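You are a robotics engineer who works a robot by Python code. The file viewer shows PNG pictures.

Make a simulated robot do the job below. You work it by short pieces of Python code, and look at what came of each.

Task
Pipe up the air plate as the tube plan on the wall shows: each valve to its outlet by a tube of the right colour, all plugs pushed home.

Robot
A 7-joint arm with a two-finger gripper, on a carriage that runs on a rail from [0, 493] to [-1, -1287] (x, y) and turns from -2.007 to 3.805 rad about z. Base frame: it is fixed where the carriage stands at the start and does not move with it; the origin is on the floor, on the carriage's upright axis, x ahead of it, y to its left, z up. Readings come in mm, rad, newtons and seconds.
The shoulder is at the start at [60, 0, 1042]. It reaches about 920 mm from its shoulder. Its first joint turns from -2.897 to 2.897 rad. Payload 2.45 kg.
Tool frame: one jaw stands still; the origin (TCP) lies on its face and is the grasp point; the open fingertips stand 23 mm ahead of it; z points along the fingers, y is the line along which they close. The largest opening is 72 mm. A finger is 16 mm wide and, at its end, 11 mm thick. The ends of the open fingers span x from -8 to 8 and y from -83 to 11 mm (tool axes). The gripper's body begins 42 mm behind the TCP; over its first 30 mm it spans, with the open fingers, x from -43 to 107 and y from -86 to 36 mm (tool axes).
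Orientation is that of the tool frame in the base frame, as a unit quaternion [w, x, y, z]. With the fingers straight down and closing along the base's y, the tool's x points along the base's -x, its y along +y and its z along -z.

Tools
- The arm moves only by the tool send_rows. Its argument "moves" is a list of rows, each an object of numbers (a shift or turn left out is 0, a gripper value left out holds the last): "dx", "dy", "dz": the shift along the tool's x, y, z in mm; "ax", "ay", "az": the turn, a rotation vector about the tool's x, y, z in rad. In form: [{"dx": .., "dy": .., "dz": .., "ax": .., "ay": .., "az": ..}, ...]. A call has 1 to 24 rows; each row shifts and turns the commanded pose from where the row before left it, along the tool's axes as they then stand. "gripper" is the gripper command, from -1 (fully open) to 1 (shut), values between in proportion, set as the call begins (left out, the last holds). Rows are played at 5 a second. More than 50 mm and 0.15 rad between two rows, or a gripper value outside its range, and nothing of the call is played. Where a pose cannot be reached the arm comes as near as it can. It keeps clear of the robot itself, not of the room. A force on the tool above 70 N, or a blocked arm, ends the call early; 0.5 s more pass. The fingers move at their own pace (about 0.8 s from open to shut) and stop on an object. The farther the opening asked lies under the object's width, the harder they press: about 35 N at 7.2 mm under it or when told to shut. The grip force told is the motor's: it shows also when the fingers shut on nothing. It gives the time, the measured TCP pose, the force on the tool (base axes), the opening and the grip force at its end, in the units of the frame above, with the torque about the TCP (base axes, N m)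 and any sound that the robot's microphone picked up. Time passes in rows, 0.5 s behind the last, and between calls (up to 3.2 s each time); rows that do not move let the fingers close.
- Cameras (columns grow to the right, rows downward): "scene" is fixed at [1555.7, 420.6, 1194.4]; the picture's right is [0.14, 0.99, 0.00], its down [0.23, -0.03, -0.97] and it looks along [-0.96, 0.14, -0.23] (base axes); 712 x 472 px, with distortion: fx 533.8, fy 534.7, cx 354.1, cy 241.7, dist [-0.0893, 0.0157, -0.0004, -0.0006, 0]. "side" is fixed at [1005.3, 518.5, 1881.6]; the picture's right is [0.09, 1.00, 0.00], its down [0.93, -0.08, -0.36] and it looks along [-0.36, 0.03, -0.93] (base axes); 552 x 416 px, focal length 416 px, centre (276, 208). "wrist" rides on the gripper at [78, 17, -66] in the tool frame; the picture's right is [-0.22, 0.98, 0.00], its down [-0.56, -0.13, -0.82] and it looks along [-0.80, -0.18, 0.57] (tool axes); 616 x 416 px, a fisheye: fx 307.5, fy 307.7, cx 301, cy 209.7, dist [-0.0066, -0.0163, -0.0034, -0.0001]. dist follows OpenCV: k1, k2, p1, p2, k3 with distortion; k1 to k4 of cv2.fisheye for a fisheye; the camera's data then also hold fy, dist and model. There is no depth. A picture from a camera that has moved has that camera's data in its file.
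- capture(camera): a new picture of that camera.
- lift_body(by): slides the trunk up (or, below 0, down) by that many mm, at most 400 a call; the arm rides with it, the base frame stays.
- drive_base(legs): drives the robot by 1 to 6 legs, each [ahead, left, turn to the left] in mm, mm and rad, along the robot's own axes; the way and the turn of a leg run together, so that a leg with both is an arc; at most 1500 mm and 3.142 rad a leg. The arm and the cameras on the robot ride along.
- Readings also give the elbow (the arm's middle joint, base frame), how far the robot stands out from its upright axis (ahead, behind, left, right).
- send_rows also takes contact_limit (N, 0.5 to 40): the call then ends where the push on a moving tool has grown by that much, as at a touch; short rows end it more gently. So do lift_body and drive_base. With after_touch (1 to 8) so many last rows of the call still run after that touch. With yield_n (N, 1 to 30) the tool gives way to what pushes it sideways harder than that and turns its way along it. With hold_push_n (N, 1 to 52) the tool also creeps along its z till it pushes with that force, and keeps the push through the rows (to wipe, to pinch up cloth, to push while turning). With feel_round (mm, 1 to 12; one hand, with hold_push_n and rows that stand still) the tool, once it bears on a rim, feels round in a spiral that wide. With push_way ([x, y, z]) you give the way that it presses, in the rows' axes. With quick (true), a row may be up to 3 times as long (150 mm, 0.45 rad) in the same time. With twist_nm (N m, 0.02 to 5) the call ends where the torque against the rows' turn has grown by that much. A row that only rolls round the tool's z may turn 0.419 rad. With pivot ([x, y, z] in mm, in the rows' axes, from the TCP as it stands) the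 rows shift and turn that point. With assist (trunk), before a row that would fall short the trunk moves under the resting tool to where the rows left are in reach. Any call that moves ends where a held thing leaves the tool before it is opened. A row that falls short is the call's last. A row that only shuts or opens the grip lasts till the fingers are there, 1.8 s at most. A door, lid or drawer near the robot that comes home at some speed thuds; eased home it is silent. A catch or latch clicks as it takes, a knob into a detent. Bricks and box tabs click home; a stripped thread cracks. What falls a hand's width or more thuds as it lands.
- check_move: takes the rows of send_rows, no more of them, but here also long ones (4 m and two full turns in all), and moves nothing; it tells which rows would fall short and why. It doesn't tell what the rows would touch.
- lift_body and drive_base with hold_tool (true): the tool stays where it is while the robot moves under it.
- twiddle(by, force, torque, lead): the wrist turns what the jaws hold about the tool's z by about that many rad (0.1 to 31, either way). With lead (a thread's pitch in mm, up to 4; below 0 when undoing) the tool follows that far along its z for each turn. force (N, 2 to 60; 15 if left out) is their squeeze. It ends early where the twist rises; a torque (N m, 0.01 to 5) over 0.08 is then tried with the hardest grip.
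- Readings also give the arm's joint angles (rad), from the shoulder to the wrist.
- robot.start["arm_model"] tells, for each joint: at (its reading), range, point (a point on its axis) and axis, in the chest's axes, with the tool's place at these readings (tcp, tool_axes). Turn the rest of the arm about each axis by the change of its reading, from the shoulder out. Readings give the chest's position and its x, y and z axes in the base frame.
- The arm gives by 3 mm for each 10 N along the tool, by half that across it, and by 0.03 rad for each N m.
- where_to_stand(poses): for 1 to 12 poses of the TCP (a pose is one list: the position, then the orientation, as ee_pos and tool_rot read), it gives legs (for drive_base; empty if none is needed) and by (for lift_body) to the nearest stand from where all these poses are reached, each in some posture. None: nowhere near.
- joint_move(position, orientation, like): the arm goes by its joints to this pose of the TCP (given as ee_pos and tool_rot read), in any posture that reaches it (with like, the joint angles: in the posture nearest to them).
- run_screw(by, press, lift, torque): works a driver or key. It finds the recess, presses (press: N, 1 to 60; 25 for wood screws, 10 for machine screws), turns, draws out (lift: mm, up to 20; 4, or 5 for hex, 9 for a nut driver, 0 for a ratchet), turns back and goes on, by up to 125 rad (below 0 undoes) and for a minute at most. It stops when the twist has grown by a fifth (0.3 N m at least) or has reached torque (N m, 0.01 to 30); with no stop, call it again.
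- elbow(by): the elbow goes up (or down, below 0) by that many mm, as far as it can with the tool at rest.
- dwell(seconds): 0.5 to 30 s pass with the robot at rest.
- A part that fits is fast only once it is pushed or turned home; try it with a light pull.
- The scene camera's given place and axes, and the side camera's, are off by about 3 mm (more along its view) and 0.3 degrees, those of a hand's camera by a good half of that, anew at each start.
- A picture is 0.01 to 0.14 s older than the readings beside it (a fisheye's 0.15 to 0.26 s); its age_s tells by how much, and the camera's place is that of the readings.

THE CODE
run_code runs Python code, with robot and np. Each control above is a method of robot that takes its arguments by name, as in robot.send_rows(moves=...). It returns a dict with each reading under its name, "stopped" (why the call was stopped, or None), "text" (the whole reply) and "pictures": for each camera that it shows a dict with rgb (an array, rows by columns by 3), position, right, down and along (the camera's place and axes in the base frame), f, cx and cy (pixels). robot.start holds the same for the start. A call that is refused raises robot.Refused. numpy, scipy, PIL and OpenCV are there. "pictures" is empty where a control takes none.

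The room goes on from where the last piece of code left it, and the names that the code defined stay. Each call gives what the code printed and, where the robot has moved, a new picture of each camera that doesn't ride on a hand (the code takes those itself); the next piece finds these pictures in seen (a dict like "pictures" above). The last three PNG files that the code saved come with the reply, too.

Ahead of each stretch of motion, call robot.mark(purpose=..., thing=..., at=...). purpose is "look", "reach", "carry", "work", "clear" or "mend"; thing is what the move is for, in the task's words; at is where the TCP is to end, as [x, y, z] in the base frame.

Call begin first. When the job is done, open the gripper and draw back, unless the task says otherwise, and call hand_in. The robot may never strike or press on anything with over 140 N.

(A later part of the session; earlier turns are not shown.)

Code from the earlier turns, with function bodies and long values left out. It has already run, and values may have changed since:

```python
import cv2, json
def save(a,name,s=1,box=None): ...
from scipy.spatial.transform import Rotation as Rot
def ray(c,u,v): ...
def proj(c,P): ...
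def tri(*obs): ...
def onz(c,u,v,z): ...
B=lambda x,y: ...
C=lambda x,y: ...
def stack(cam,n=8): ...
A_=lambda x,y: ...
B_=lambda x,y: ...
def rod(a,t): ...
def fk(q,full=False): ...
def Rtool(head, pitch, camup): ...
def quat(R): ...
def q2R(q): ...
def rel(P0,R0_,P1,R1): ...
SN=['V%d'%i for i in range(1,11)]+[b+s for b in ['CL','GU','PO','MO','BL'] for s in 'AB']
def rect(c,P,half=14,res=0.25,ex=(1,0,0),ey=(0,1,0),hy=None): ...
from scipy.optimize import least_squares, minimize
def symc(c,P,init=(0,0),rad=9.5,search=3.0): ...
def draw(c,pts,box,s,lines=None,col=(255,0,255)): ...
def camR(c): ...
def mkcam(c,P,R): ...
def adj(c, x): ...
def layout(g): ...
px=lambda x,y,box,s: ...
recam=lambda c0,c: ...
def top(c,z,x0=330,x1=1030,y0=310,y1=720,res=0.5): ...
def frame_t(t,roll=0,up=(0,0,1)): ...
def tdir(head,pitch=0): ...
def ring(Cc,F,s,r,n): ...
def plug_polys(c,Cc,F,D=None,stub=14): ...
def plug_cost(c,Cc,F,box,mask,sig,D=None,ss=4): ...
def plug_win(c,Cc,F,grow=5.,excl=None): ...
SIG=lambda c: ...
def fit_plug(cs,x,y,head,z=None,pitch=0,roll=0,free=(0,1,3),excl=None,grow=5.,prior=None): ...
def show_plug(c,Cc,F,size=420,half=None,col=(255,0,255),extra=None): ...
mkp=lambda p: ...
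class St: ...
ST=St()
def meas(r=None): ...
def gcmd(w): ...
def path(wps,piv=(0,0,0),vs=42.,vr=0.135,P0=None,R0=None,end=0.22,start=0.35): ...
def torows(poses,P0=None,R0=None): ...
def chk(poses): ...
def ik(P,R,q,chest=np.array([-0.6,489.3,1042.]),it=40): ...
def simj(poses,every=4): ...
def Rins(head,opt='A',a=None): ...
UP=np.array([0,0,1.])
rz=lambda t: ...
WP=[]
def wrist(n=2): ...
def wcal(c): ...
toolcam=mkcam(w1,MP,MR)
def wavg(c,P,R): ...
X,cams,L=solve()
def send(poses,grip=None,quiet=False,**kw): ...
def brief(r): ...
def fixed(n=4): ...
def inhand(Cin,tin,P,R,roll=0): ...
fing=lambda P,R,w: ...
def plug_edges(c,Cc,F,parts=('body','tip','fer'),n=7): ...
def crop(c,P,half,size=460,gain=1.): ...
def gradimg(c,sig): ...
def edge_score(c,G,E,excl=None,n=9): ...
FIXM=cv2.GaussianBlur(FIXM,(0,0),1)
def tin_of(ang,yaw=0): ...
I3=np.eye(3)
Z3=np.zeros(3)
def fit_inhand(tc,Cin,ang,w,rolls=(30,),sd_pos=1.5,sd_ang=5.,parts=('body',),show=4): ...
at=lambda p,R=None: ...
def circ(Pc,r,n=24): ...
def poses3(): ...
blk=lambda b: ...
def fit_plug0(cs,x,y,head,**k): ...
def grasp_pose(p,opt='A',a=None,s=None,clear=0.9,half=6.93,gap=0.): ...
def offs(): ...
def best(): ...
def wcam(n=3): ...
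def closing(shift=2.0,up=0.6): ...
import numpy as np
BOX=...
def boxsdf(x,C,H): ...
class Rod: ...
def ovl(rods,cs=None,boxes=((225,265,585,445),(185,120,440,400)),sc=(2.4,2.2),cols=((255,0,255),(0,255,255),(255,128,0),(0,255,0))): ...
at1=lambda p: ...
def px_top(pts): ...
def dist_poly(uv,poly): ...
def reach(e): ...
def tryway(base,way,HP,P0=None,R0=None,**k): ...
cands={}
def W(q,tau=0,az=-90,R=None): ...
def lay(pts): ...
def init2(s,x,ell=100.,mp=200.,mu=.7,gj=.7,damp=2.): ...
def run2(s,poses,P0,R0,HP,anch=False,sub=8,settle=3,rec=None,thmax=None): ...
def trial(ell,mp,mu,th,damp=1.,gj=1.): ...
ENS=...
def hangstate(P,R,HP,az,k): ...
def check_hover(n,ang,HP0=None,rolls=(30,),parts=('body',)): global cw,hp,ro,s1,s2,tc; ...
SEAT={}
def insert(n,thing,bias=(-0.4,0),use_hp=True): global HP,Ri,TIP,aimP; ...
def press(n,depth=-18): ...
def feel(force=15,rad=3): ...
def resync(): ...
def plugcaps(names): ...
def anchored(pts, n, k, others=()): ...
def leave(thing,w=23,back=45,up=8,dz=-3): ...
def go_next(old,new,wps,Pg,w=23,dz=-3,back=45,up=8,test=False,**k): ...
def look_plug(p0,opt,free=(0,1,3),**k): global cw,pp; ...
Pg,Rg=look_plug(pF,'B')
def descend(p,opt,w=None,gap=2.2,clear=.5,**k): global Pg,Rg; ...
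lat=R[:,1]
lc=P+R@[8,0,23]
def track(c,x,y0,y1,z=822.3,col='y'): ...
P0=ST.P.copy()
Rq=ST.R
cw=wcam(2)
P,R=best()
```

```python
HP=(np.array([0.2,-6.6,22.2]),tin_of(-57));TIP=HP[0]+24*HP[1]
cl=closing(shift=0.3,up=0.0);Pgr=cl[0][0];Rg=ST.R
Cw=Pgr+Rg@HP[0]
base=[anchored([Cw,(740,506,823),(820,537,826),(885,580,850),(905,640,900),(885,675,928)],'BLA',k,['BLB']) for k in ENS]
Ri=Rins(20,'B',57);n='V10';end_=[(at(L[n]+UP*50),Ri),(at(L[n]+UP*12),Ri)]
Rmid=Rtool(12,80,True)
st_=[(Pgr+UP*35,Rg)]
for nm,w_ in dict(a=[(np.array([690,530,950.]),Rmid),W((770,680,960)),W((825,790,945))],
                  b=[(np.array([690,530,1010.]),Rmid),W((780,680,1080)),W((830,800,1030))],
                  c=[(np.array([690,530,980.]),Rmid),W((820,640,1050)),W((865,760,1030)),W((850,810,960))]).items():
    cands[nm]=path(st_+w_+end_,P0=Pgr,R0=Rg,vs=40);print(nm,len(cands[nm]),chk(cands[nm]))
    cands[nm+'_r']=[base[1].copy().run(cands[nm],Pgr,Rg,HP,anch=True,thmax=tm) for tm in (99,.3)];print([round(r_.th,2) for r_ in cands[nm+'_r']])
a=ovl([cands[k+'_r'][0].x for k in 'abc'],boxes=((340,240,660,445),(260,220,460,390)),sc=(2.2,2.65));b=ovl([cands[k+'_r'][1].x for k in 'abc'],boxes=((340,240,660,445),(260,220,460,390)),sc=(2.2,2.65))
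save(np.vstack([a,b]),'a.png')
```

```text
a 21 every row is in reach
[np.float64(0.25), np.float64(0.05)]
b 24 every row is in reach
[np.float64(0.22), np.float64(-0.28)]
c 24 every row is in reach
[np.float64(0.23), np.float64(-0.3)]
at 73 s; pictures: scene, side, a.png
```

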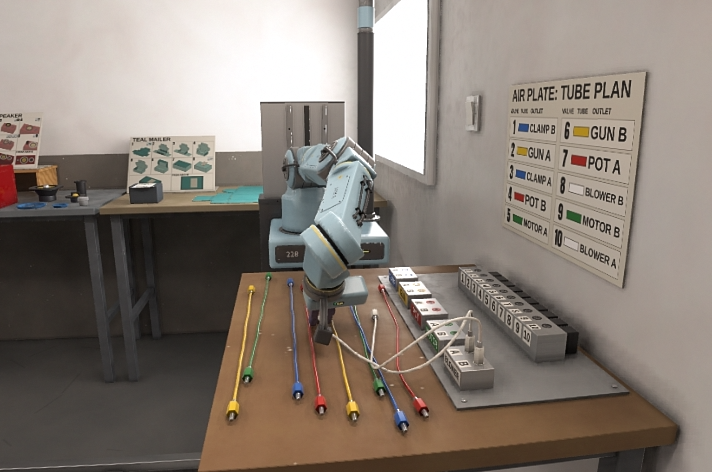

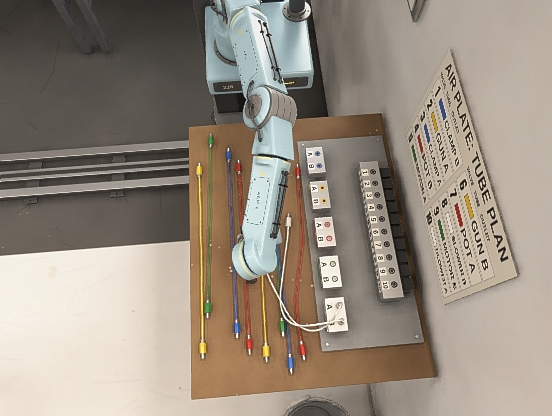

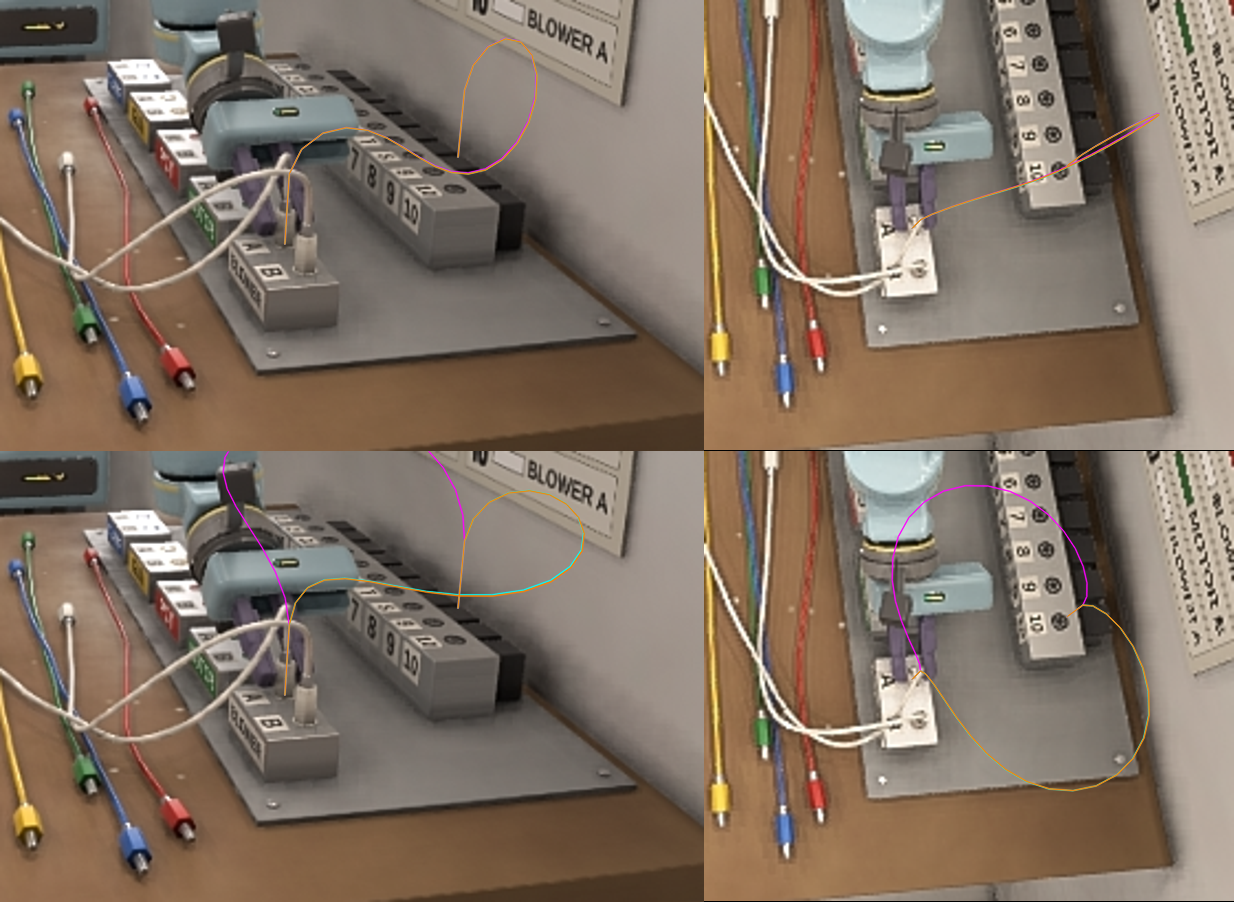

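```python
def segc2(s,x):
    A,B,rr=s.caps if s.caps is not None else (np.zeros((0,3)),np.zeros((0,3)),np.zeros(0))
    own=np.full(len(A),-99)
    if s.dyn is not None: A=np.vstack([A,s.dyn[0]]);B=np.vstack([B,s.dyn[1]]);rr=np.r_[rr,s.dyn[2]];own=np.r_[own,s.dyn[3]]
    p=x[:-1];d1=np.diff(x,axis=0);d2=B-A
    mid=(p+d1/2)[:,None]-(A+d2/2)[None];near=np.linalg.norm(mid,axis=2)<(np.linalg.norm(d2,axis=1)[None]+s.l[:,None])/2+rr[None]+4
    near&=np.abs(np.arange(len(p))[:,None]-own[None])>2;near[0]=False
    I,J=np.nonzero(near)
    if len(I)==0: return I,np.zeros(0),np.zeros(0),np.zeros((0,3))
    r=p[I]-A[J];u=d1[I];w=d2[J];a=(u*u).sum(1);e=(w*w).sum(1);f=(w*r).sum(1);c=(u*r).sum(1);b=(u*w).sum(1)
    t=np.clip((b*f-c*e)/np.maximum(a*e-b*b,1e-6),0,1);q=np.clip((b*t+f)/e,0,1);t=np.clip((b*q-c)/a,0,1)
    dv=r+u*t[:,None]-w*q[:,None];dn=np.linalg.norm(dv,axis=1);pen=rr[J]+3.-dn;k=pen>0
    return I[k],t[k],pen[k],(dv/np.maximum(dn,1e-9)[:,None])[k]
Rod.segc=segc2;Rod.dyn=None
_step=Rod.step
def step2(s,fix,h=0.025,its=6):
    if s.n-1 in fix:
        a,b=np.array(fix[0]),np.array(fix[1]);t=(a-b)/50;c,d=np.array(fix[s.n-1]),np.array(fix[s.n-2])
        A=[a+t*10,a-t*2,a-t*24,c,c+(d-c)*.48];Bq=[a,a-t*21,b,c+(d-c)*.42,d];rr=[3.,7.,4.,7.,4.];own=[0,0,0,s.n-2,s.n-2]
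        if s.hand is not None:
            P,R=s.hand
            for y in (5.5,-19): A.append(P+R@[0,y,16]);Bq.append(P+R@[0,y,-42]);rr.append(7.);own.append(-99)
            A.append(P+R@[87.6,19,-73]);Bq.append(P+R@[35,8,-95]);rr.append(7.);own.append(-99)
        s.dyn=(np.array(A),np.array(Bq),np.array(rr),np.array(own))
        if s.caps is None: s.caps=(np.zeros((0,3)),np.zeros((0,3)),np.zeros(0))
    _step(s,fix,h,its)
Rod.step=step2
def plan_view(rods,xs=(640,1040),ys=(560,900),res=.75,marks=()):
    W_,H_=int((xs[1]-xs[0])/res),int((ys[1]-ys[0])/res);im=np.full((H_,W_,3),70,np.uint8);f=lambda p:(np.c_[(p[:,0]-xs[0])/res,(ys[1]-p[:,1])/res]).round().astype(np.int32)
    for a,b in BOX[1:-1]: q=f(np.array([a,b]));cv2.rectangle(im,tuple(q[0]),tuple(q[1]),(150,150,150),1)
    for n_ in SN: cv2.circle(im,tuple(f(L[n_][None])[0]),int(6/res),(255,255,255),-1 if n_ in SEAT else 1)
    cols=((255,0,255),(0,255,255),(255,128,0),(0,255,0),(255,255,0),(120,120,255))
    for i,x in enumerate(rods):
        q=f(x)
        for j in range(len(q)-1): cv2.line(im,tuple(q[j]),tuple(q[j+1]),cols[i%6],int(np.clip((x[j,2]-800)/45,1,6)),cv2.LINE_AA)
        j=x[:,2].argmax();cv2.putText(im,'%d'%x[j,2],tuple(q[j]+4),0,.4,cols[i%6]);j=4+x[4:-4,2].argmin();cv2.putText(im,'%d'%x[j,2],tuple(q[j]+4),0,.4,cols[i%6])
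    return im
SEAT['BLB']=()
o=[]
for tm in (99,2.,.3):
    rs=[base[1].copy().run(cands[nm],Pgr,Rg,HP,anch=True,thmax=tm,sub=14) for nm in 'abc'];print([round(float(r_.th),2) for r_ in rs]);o.append(plan_view([r_.x for r_ in rs],res=.82))
save(np.hstack(o),'a.png')
```

```text
[-0.08, 0.07, 0.07]
[-1.36, -0.99, 0.23]
[0.23, -0.27, -0.3]
at 73 s; pictures: a.png
```

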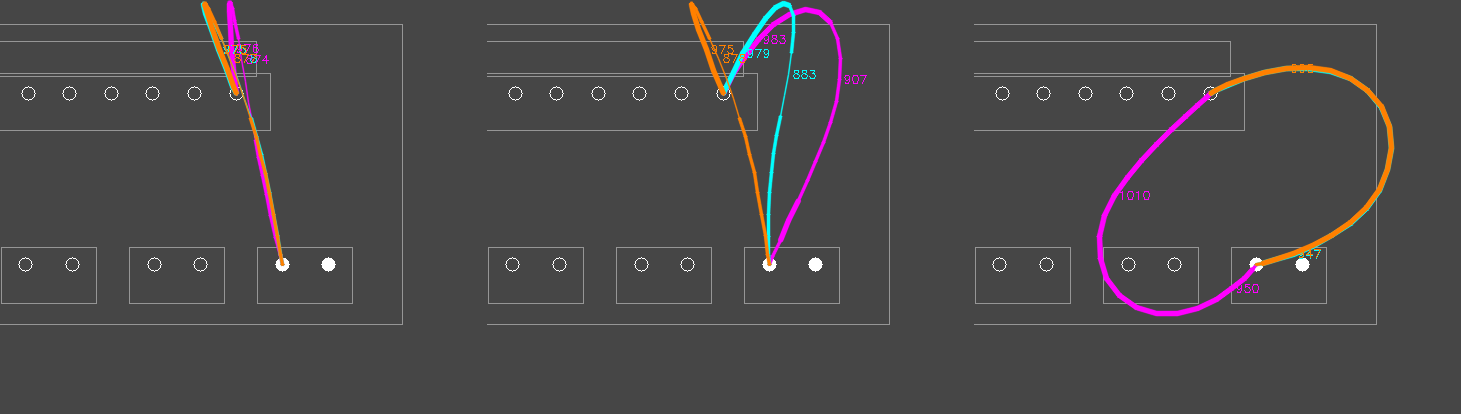

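```python
r=send(cl,grip=1.0)
w_=[(np.array([690,530,1000.]),Rmid),W((780,670,1060)),W((822,790,1010)),W(L['V10']+[-8,0,55])]
ps=path(st_+w_,P0=Pgr,R0=Rg,vs=40);print(len(ps),chk(ps))
robot.mark(purpose='carry',thing='white tube, second plug to valve 10',at=[float(v) for v in at(L['V10']+UP*12)])
if 11<r['gripper_width']<15: r=send(ps);print(r['joint angles'],r['elbow'])
rs=[base[1].copy().run(ps,Pgr,Rg,HP,anch=True,thmax=tm,sub=10) for tm in (99,.3)]
s1,s2=fixed(3);cw=wcam(2)
BXP=dict(boxes=((340,200,660,445),(250,200,470,400)),sc=(2.4,2.94))
save(ovl([r_.x for r_ in rs],**BXP),'a.png');save(cw['rgb'],'b.png',1.5)
```

```text
t 74.3 P [671.2 475.1 845.3] err [2.8 0.1 0.2] [3. 0. 3.] F [0.2, 0.8, -0.7] T [-0.02, -0.03, -0.01] w 13.4 27.7 | mean force: [0.02, 0.24, -0.07]
22 every row is in reach
t 79.1 P [810.7 810.9 962.6] err [0.9 0.  1.3] [2. 2. 4.] F [0.5, 0.5, -0.5] T [0.01, -0.03, 0.0] w 13.4 28.1 | 
[-0.768, 1.199, -0.824, 1.096, -1.178, -0.431, -1.086] [358.7, 739.2, 1167.0]
at 79 s; pictures: scene, side, a.png, b.png
```

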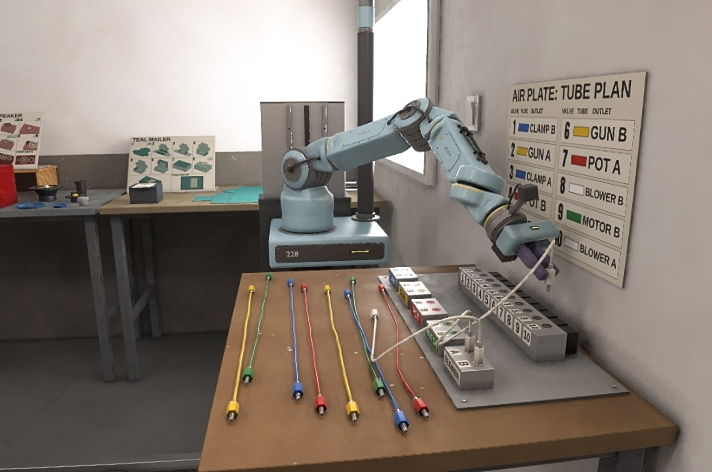

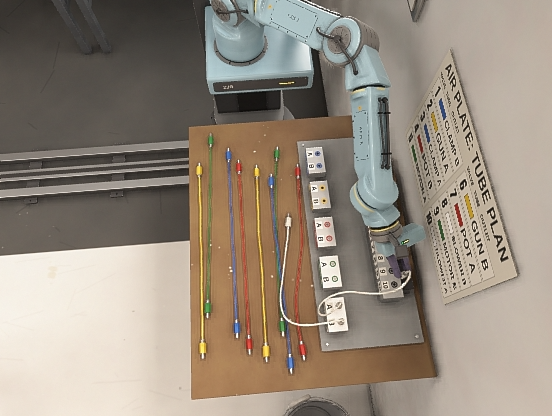

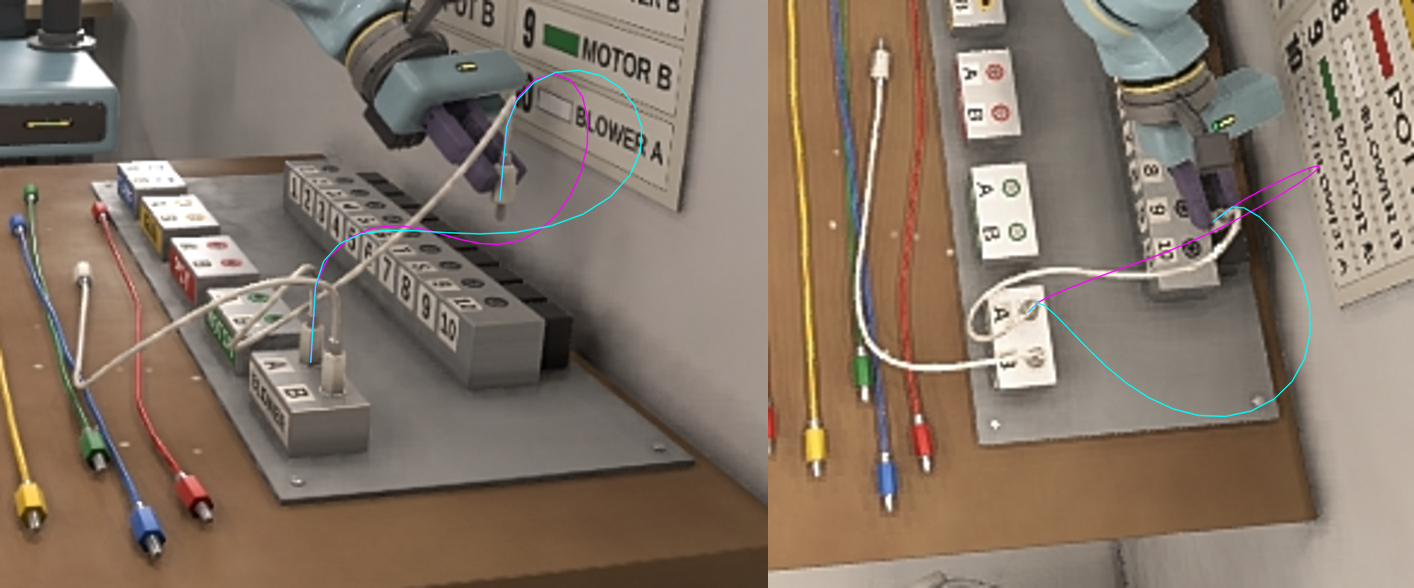

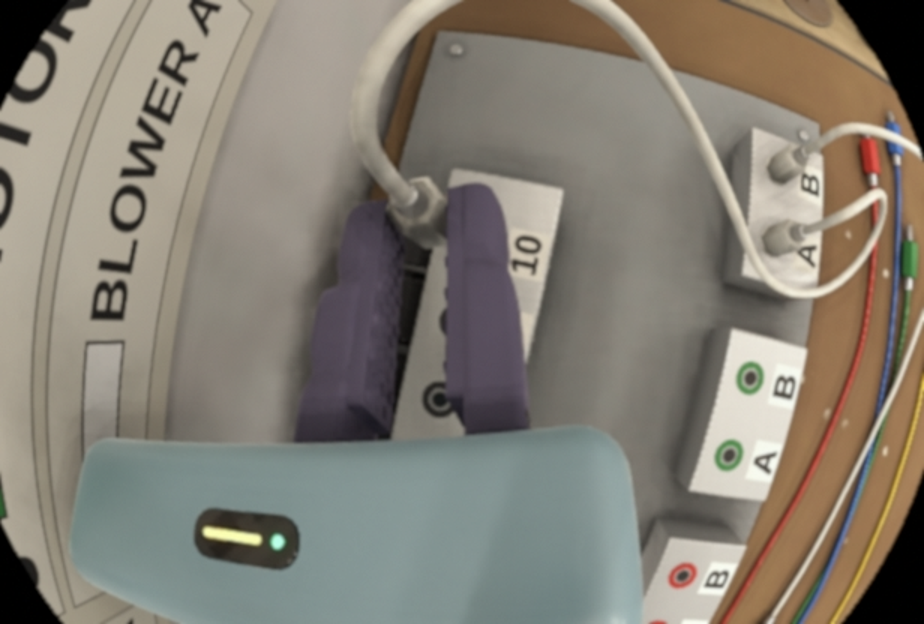

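```python
cw=wcam(6);raw=WP[-1][0];Pb,Rb=best()
def sockets_in(c,names,rad=8.5,show=True):
    o={};t=[]
    for n_ in names:
        uv,e,d=symc(c,L[n_],rad=rad if n_[0]!='V' else min(rad,7.),search=3.5);o[n_]=uv;print(n_,round(e,2),d[:2],end=' | ')
        im=rect(c,L[n_],12,.1).copy();cv2.drawMarker(im,(int(120+d[0]*10),int(120+d[1]*10)),(255,0,255),0,12,1);cv2.circle(im,(120,120),80,(0,255,255),1);t.append(im)
    print()
    if show: save(np.hstack(t),'b.png')
    return o
o=sockets_in(cw,['V8','MOA','MOB','POB'])
tc=recam(adj(toolcam,X[12:18]),cw);res=fit_inhand(tc,HP[0],-57,13.4,show=3);print(offs())
b=res[0];hp=(b[1:4],tin_of(b[4]));ro=np.radians(b[5]);s1,s2=fixed(6)
save(np.hstack([show_plug(s1,*inhand(*hp,Pb,Rb,ro),400,20),show_plug(s2,*inhand(*hp,Pb,Rb,ro),400,16),show_plug(tc,*inhand(*hp,Z3,I3,ro),400,38)]),'a.png')
```

```text
V8 0.64 [0. 0.] | MOA 0.08 [0.2 0.2] | MOB 0.04 [0.2 0.2] | POB 0.09 [0.2 0. ] | 
[[-413.4    0.3   -6.3   23.4  -59.1   33.9    1.     0.5]
 [-408.7   -0.7   -6.5   24.5  -59.3   34.6    1.4    2.1]
 [-400.4    2.3   -5.8   21.   -57.9   32.5    0.2   -2.4]]
[[0.9 0.  1.3]
 [0.5 2.3 0.2]
 [0.5 0.2 0.9]]
at 79 s; pictures: b.png, a.png
```

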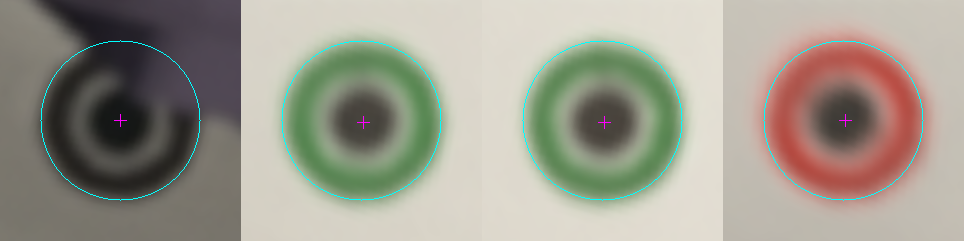

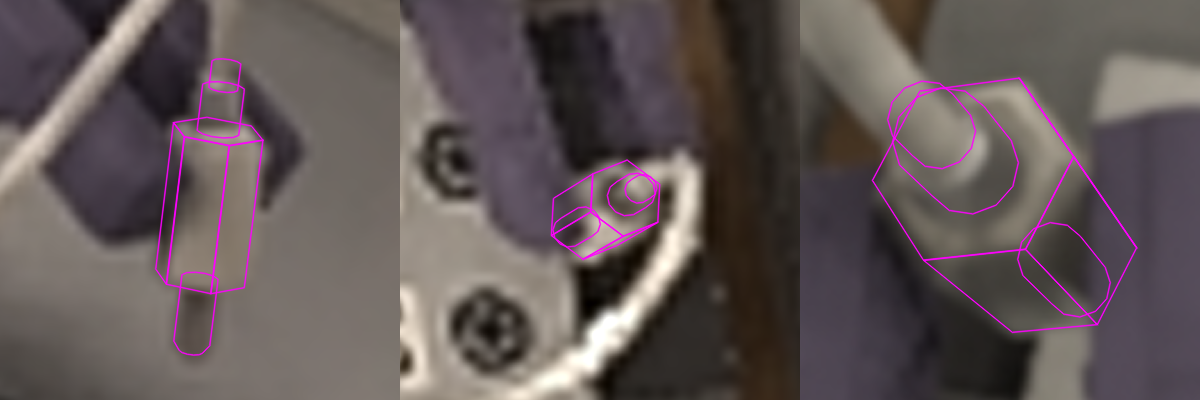

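```python
def fixang(hp,ang): t=tin_of(ang);return (hp[0]-12*hp[1]+12*t,t)
def insert(n,thing,bias=(0,0),via=None):
    global aimP,HP,TIP,Ri
    HP=hp;TIP=HP[0]+24*HP[1];P,R=best();off=P-ST.P
    ax=np.cross(R@HP[1],-UP);Ri=Rot.from_rotvec(ax).as_matrix()@ST.R
    Rt=Ri@ST.R.T@R
    aimP=L[n]+[bias[0],bias[1],0]-Rt@TIP-off
    if (ST.P-aimP)[2]>16: send(path((via or [])+[(aimP+UP*7,Ri)],vs=24,end=.2),quiet=True)
    robot.mark(purpose='work',thing=thing,at=[float(v) for v in aimP-UP*12.5])
    r=send([(aimP+UP*h,Ri) for h in (5,2.5,0,-2.3,-4.6) if h<(ST.P-aimP)[2]],contact_limit=6)
    if r['stopped']: print('met something at',(ST.P-aimP)[2]);return False
    return press(n)
hp=fixang(hp,-56.3);print(hp)
ok=insert('V10','white tube plug into valve 10')
```

```text
(array([ 0.6, -6.3, 23.9]), array([-0.8,  0. ,  0.6]))
t 82.1 P [817.5 810.  904.3] err [1.6 0.  2.4] [ 1. -0. -1.] F [-0.3, 0.0, 2.8] T [0.03, -0.02, 0.0] w 13.4 27.9 | 
t 83.5 P [816.5 809.3 895.6] err [ 0.6 -0.7  7.1] [ 5. -3.  1.] F [0.1, 1.9, 9.6] T [0.12, -0.13, 0.03] w 13.4 27.4 | heard: snap
t 84.4 P [816.6 809.5 895.9] err [ 0.7 -0.5 -1.1] [0. 3. 4.] F [4.6, 2.2, -3.8] T [0.03, -0.09, -0.02] w 13.4 28.3 | mean force: [3.75, 2.1, -3.52]
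seated at -10.9, under pull -10.6
at 84 s; pictures: scene, side
```

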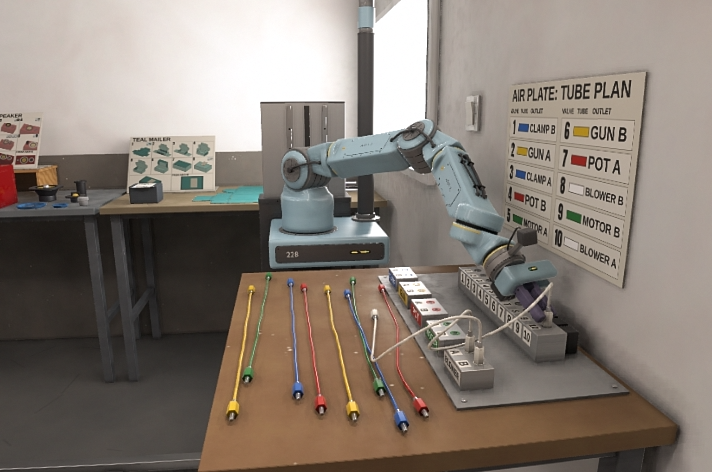

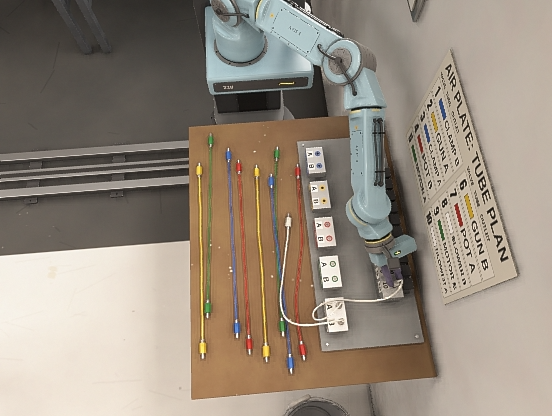

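```python
s1,s2=fixed(6)
pG,e=fit_plug0([s1,s2],844,362,-3);print(pG,reach(pG));pGN,e=fit_plug0([s2],368,383,178);print(pGN)
Pg,Rg=grasp_pose(pG,'B');HP=(np.array([0.2,-6.6,21.8]),tin_of(-57));TIP=HP[0]+24*HP[1]
x0=lay([pG[:2],(700,371),(520,381),pGN[:2]]);base=[Rod(x0,**k) for k in ENS]
n='MOB';Ri=Rins(10,'B',57);end_=[(at(L[n]+UP*50),Ri),(at(L[n]+UP*12),Ri)]
def rollw(q,f,h0,h1,sg=-1,a0=56,a1=33,cu=False):
    R=Rtool(h0+(h1-h0)*f,a0+(a1-a0)*f,cu)@rz(sg*180*f);return (np.array(q,float)-R@HP[0],R)
h0=pG[3]
for nm,w_ in dict(a=[rollw((830,385,990),.3,h0,10),rollw((800,440,1100),.7,h0,10),W((790,520,1090)),W((795,630,990))],
                  b=[rollw((830,385,990),.3,h0,10),rollw((800,430,1130),.7,h0,10),W((780,500,1120)),W((795,620,1000))],
                  c=[rollw((835,400,970),.3,h0,10),rollw((820,470,1060),.7,h0,10),W((810,560,1040)),W((805,650,960))],
                  d=[rollw((820,390,990),.3,h0,10),rollw((770,450,1110),.7,h0,10),W((760,520,1110)),W((790,630,990))]).items():
    cands[nm]=path([(Pg+UP*35,Rg)]+w_+end_,P0=Pg,R0=Rg,vs=42,vr=.145);print(nm,end=' ');cands[nm+'_r']=tryway(base,cands[nm],HP,P0=Pg,R0=Rg);cands[nm+'_w']=w_
save(ovl([cands[k+'_r'][1].x for k in 'abcd']),'a.png');save(crop(s1,L['V10']+UP*12,24,400,1.3)[0],'b.png')
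```

```text
[843.8 361.8 826.2  -2.7   0.    0. ] [650.6 682.3]
[367.1 383.9 826.2 178.6   0.    0. ]
a 34 rows; 633 384 z824 h-137 p0 r684/665 | 591 387 z824 h-134 p0 r636/618 | 572 393 z823 h-135 p0 r619/600
b 35 rows; 657 375 z824 h-133 p0 r700/683 | 615 379 z824 h-132 p0 r656/639 | 598 386 z823 h-133 p0 r642/624
c 32 rows; 624 397 z824 h-142 p0 r684/661 | 578 400 z824 h-139 p0 r634/612 | 553 402 z823 h-138 p0 r606/585
d 34 rows; 624 390 z824 h-139 p0 r678/657 | 582 392 z824 h-135 p0 r630/611 | 564 398 z823 h-136 p0 r615/594
at 84 s; pictures: a.png, b.png
```

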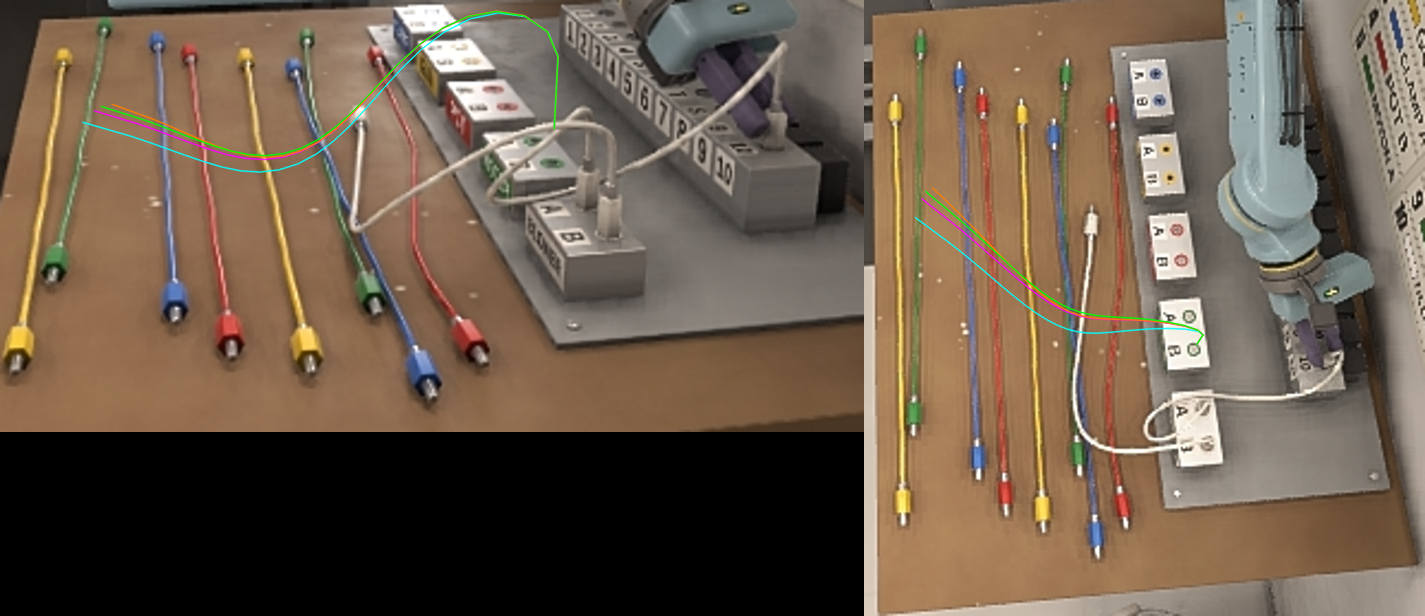

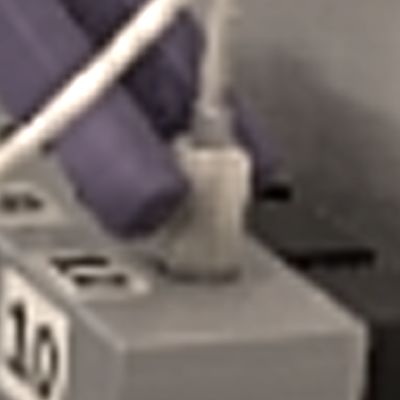

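```python
Pg,Rg=grasp_pose(pG,'B',gap=2.2);Rn=ST.R
def rolled(P,f,h0,h1,sg,a0,a1,cu): return (np.array(P,float),Rtool(h0+(h1-h0)*f,a0+(a1-a0)*f,cu)@rz(sg*180*f))
wps=[rolled((745,700,1010),.22,20,-3,1,33.7,56,True),rolled((775,520,1000),.6,20,-3,1,33.7,56,True),(Pg+UP*40,Rg)]
r=go_next('white tube plug in valve 10','green tube for valve 9 to MOTOR B',wps,Pg,w=22,dz=-2.5,vs=48,vr=.148)
if r: Pg,Rg=look_plug(pG,'B')
```

```text
27 every row is in reach
t 90.7 P [822.3 392.  910.4] err [ 1.1  0.1 -0.3] [ 2.  2. -1.] F [0.7, 0.6, -0.9] T [0.0, 0.02, -0.03] w 21.7 0.1 | 
t 91.7 P [832.5 371.8 884. ] err [ 0.7  0.3 -0.6] [ 1. -1.  2.] F [0.2, 0.2, 0.3] T [0.0, 0.0, 0.0] w 21.7 0.0 | 
[-0.122, 1.25, -0.735, 0.988, -1.717, -0.763, 2.55] [453.7, 510.1, 1144.0]
plug [842.8 363.4 826.2  -2.8   0.    0. ] 0.75 off [-0.2  0.5 -0.1]
at 92 s; pictures: scene, side, a.png
```

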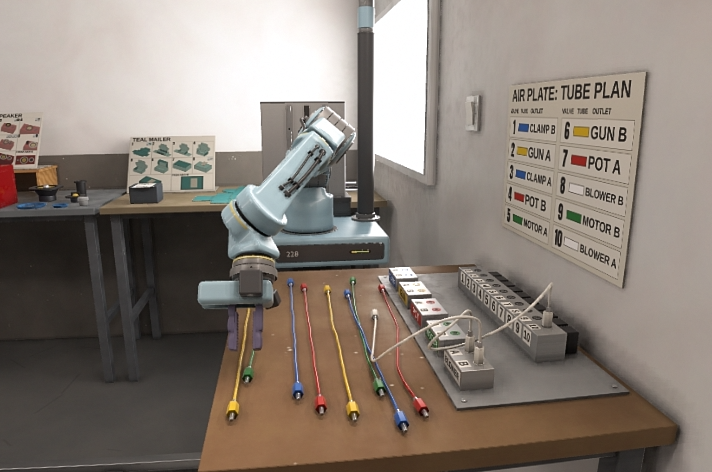

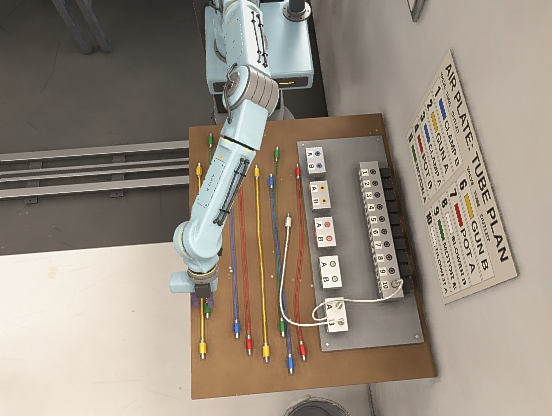

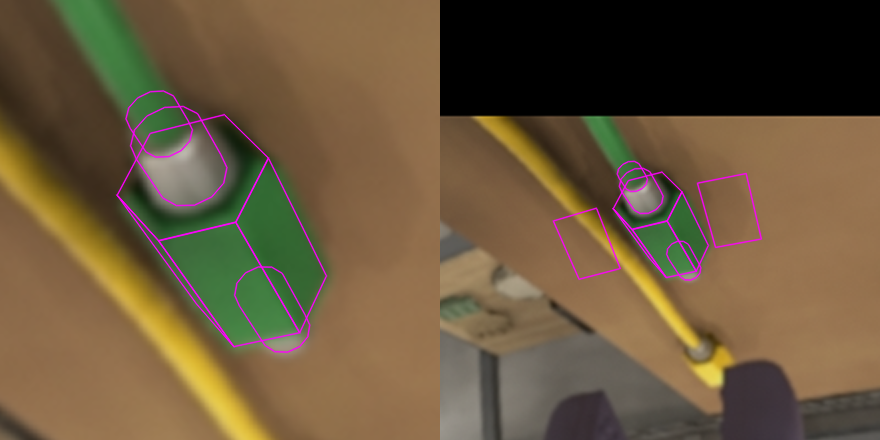

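```python
pp[0]+=.6
off=best()[0]-ST.P;Pg,Rg=grasp_pose(pp,'B',gap=2.2,clear=0);Pq=Pg-off;lat=Rg[:,1]
send(path([(Pq+UP*9,Rg)],vs=22),grip=gcmd(18.5),quiet=True)
r=send([(Pq+UP*5.4+lat*1,Rg),(Pq+UP*5.2+lat*6,Rg),(Pq+UP*4.6+lat*10.5,Rg)]+[(Pq+lat*11+UP*h,Rg) for h in (2,0.3,-1,-2.2)],contact_limit=3)
cw=wcam(2);P,R=best();print('corner z',(P+R@[8,0,23])[2])
save(show_plug(cw,*inhand(np.array([0,-11.5,21.5]),tin_of(-56),P,R,np.radians(30)),520,90),'a.png')
```

```text
t 94.9 P [833.5 383.8 843.7] err [0.8 0.1 0. ] [ 1. -1.  2.] F [0.0, 0.1, 0.5] T [0.03, 0.0, -0.01] w 18.5 0.0 | stopped in row 7: the force on the tool changed by as much as was asked; the commanded pose now lies on the row's line, as far along as the tool got
corner z 820.4308468499152
at 95 s; pictures: scene, side, a.png
```

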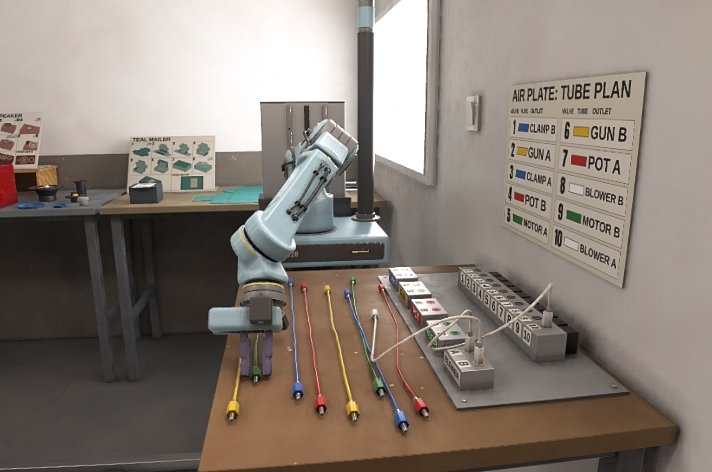

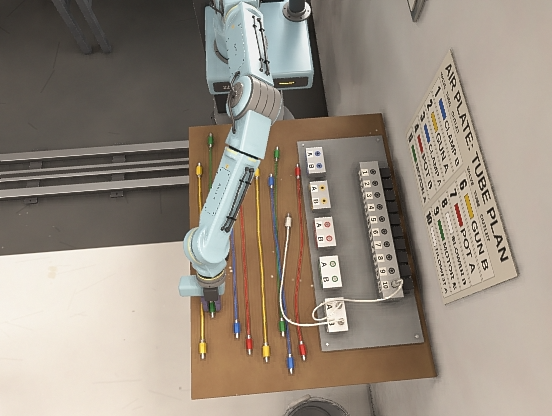

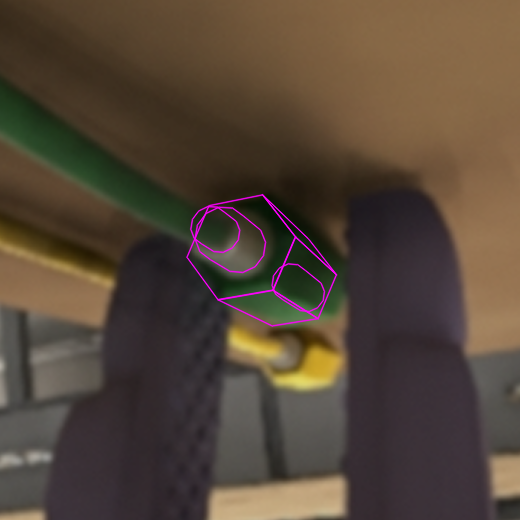

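```python
cl=closing(shift=0.5,up=0.4);Pgr=cl[0][0];Rg=ST.R
n='MOB';Ri=Rins(4,'B',57)
pa=path([(Pgr+UP*35,Rg),rollw((832,395,980),.3,h0,4),rollw((810,450,1080),.7,h0,4),W((795,530,1075))],P0=Pgr,R0=Rg,vs=44,vr=.149,start=.5,end=.5)
pb=path([W((797,635,985)),W(L[n]+[-6,0,45])],P0=pa[-1][0],R0=Ri,vs=36)
print(len(pa),len(pb),chk(pa+pb));tryway(base,pa+pb,HP,P0=Pg,R0=Rg)
r=send(cl,grip=1.0)
robot.mark(purpose='carry',thing='green tube, first plug to MOTOR B',at=[float(v) for v in at(L[n]+UP*7)])
if 11<r['gripper_width']<15: r=send(pa);r=send(pb);print(r['joint angles'],r['elbow'])
def check_hover(n,ang,socks=(),HP0=None,rolls=(30,),parts=('body',)):
    global cw,tc,s1,s2,hp,ro
    cw=wcam(4);tc=recam(adj(toolcam,X[12:18]),cw);s1,s2=fixed(5)
    res=fit_inhand(tc,(HP0 or HP)[0],ang,ST.r['gripper_width'],rolls=rolls,parts=parts,show=2)
    b=res[0];hp=(b[1:4],tin_of(b[4]));ro=np.radians(b[5]);P,R=best()
    ex=[circ(L[n],8),circ(L[n],3.5)]
    a=np.hstack([show_plug(s1,*inhand(*hp,P,R,ro),400,24,extra=ex),show_plug(cw,*inhand(*hp,P,R,ro),400,42,extra=ex),cv2.resize(draw(cw,[L[k] for k in SN if (L[k]-cw['position'])@cw['along']>0],(0,0,616,416),1),(592,400))])
    save(a,'a.png');print('off',offs().mean(0),'tip-socket',P+R@(hp[0]+24*hp[1])-L[n],'axis',(R@hp[1])[:2]*57.3)
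    if socks: sockets_in(cw,socks,show=False)
check_hover(n,-56.5,['V8','V9'])
```

```text
25 9 every row is in reach
34 rows; 621 387 z824 h-136 p0 r671/651 | 583 392 z824 h-135 p-0 r630/611 | 560 397 z823 h-135 p1 r608/589
t 96.3 P [834.  383.1 844. ] err [ 1.3 -0.1 -0.1] [ 1. -1.  2.] F [-0.5, 0.2, -0.9] T [0.02, 0.0, 0.0] w 13.1 34.9 | mean force: [-0.03, 0.09, 0.25]
t 101.6 P [ 779.6  514.8 1110.3] err [ 1.7 -0.9 -0.3] [ 2. -3. -0.] F [0.1, -0.4, -1.2] T [-0.02, 0.01, -0.01] w 13.5 35.3 | 
t 102.5 P [ 778.8  520.4 1110.8] err [ 1.7 -1.7  0.1] [ 4. -0. -2.] F [0.0, 1.4, -0.3] T [0.0, 0.01, 0.01] w 13.5 35.3 | 
t 104.8 P [779.9 675.2 936.1] err [-0.2 -0.3 -0. ] [ 6. -0. -1.] F [-0.7, -0.1, -0.4] T [-0.02, 0.01, 0.01] w 13.5 34.6 | 
[-0.724, 1.082, -0.754, 1.477, -0.529, -0.356, -1.785] [355.3, 716.1, 1208.8]
[[-456.3   -0.1   -6.6   20.1  -50.    48.7   -1.5   -0.7]
 [-454.1   -0.9   -6.8   20.9  -50.4   48.9   -1.3    0.4]]
off [-0.6 -0.1 -0.6] tip-socket [-5.   0.2 45.5] axis [7.  0.8]
V8 0.19 [-1.2 -1. ] | V9 0.13 [-1.5 -1. ] |
at 105 s; pictures: scene, side, a.png
```

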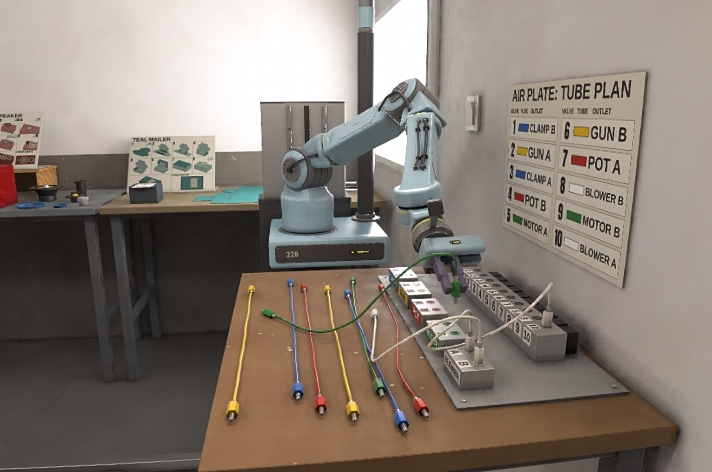

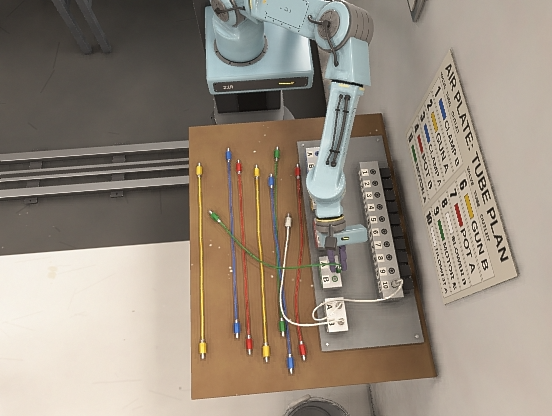

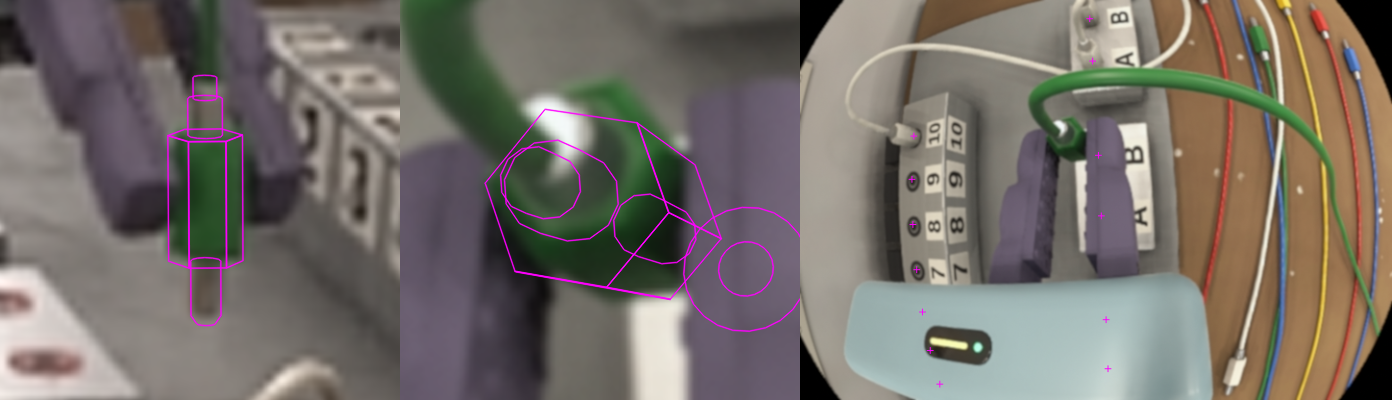

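```python
def boost(c,g=0.55):
    d=dict(c);d['rgb']=(255*(c['rgb']/255.)**g).astype(np.float32);return d
def fit_inhand(tc,Cin,ang,w,rolls=(32,),sd_pos=1.2,sd_ang=1.5,parts=('body',),show=2,sd_roll=4):
    G=gradimg(boost(tc),0.7);res=[];t0=tin_of(ang);n0=np.array([t0[2],0,-t0[0]])
    for roll0 in rolls:
      for dn,dt in ((0,0),(1,0),(-1,0),(0,2),(0,-2),(2,0),(-2,0)):
        def f(v):
            Cc_,F_=inhand(Cin*[1,0,1]+n0*v[0]+[0,v[1],0]+t0*v[2],tin_of(v[3]*3),Z3,I3,np.radians(v[4]*8))
            return -edge_score(tc,G,plug_edges(tc,Cc_,F_,parts),FIXM)+4*(((v[1]+w/2-.1)/0.3)**2+(v[0]/sd_pos)**2+(v[2]/(2*sd_pos))**2+((v[3]*3-ang)/sd_ang)**2+((v[4]*8-roll0)/sd_roll)**2)
        x0=np.array([dn,-w/2,dt,ang/3,roll0/8])
        s=minimize(f,x0,method='Nelder-Mead',options=dict(initial_simplex=np.vstack([x0,x0+np.eye(5)*.4]),xatol=.03,fatol=.05))
        v=s.x;res.append((s.fun,*(Cin*[1,0,1]+n0*v[0]+[0,v[1],0]+t0*v[2]),v[3]*3,v[4]*8,v[0],v[2]))
    res=np.array(sorted(res));print(res[:show]);return res
cw=wcam(8);tc=recam(adj(toolcam,X[12:18]),cw)
res=fit_inhand(tc,HP[0],-57,13.5,show=4);b=res[0];hp=(b[1:4],tin_of(b[4]));ro=np.radians(b[5])
tb=boost(tc);tb['rgb']=tb['rgb'].astype(np.uint8)
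save(np.hstack([crop(tb,hp[0],36,500)[0],show_plug(tb,*inhand(*hp,Z3,I3,ro),500,36)]),'a.png')
```

```text
[[-445.9    0.2   -6.7   21.3  -56.6   31.8   -0.4   -0.3]
 [-445.8    0.3   -6.7   21.3  -56.7   32.    -0.4   -0.3]
 [-445.6    1.3   -6.7   20.6  -57.2   32.1   -0.4   -1.6]
 [-445.5    1.2   -6.8   20.7  -57.3   32.1   -0.4   -1.4]]
at 105 s; pictures: a.png
```

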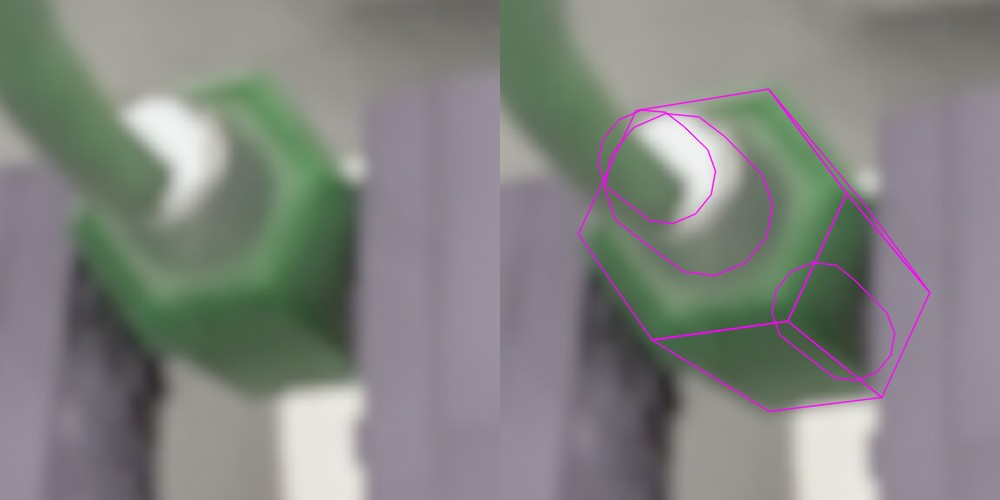

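```python
def vis_pose(cw,names):
    ob=[]
    for n_ in names:
        uv,e,d=symc(cw,L[n_],rad=8.5 if n_[0]!='V' else 7.,search=3.5);print(n_,round(e,2),d[:2],end=' | ')
        if e<.45: ob.append((n_,uv))
    P,R=best()
    if not ob: print('no rings');return P,R
    def cam(x):
        Q=Rot.from_rotvec(x[3:]).as_matrix();return mkcam(cw,P+x[:3]+Q@(cw['position']-P),Q@camR(cw))
    f=lambda x:np.r_[x/[.8,.8,.8,.0025,.0025,.0025],((proj(cam(x),[L[k] for k,_ in ob])-np.array([u for _,u in ob]))/.45).ravel()]
    x=least_squares(f,np.zeros(6),x_scale=[1,1,1,.003,.003,.003]).x;print('\nvisual shift',x[:3],x[3:]*1000)
    return P+x[:3],Rot.from_rotvec(x[3:]).as_matrix()@R
def insert(n,thing,pose=None,bias=(0,0),via=None):
    global aimP,HP,TIP,Ri
    HP=hp;TIP=HP[0]+24*HP[1];P,R=pose or best();off=P-ST.P
    ax=np.cross(R@HP[1],-UP);Ri=Rot.from_rotvec(ax).as_matrix()@ST.R
    Rt=Ri@ST.R.T@R
    aimP=L[n]+[bias[0],bias[1],0]-Rt@TIP-off
    if (ST.P-aimP)[2]>16: send(path([(aimP+v,Ri) for v in (via or [])]+[(aimP+UP*7,Ri)],vs=24,end=.2),quiet=True)
    robot.mark(purpose='work',thing=thing,at=[float(v) for v in aimP-UP*12.5])
    r=send([(aimP+UP*h,Ri) for h in (5,2.5,0,-2.3,-4.6) if h<(ST.P-aimP)[2]],contact_limit=6)
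    if r['stopped']: print('met something at',(ST.P-aimP)[2]);return False
    return press(n)
pose=vis_pose(cw,['V7','V8','V9'])
ok=insert('MOB','green tube plug into MOTOR B',pose)
```

```text
V7 0.17 [-1.2 -0.8] | V8 0.19 [-1.2 -1. ] | V9 0.13 [-1.5 -1. ] | 
visual shift [1.  0.3 0.4] [ 0.8 -0.9 -1.3]
t 107.3 P [786.3 674.9 888.7] err [ 0.3 -0.3  2.3] [ 6.  4. -2.] F [0.3, 0.1, 1.5] T [-0.01, -0.02, 0.01] w 13.5 35.0 | 
t 108.8 P [787.7 674.3 877.1] err [ 1.7 -0.9  4.1] [ 7. -4.  1.] F [0.5, -1.5, 7.2] T [0.06, -0.16, 0.0] w 13.5 34.9 | heard: snap
t 109.6 P [786.8 674.6 878.4] err [ 0.8 -0.6 -3.1] [-1.  5. -1.] F [1.0, -1.1, -7.5] T [-0.08, 0.05, 0.0] w 13.5 34.8 | mean force: [0.76, -0.03, -6.89]
seated at -13.9, under pull -12.6
at 110 s; pictures: scene, side
```

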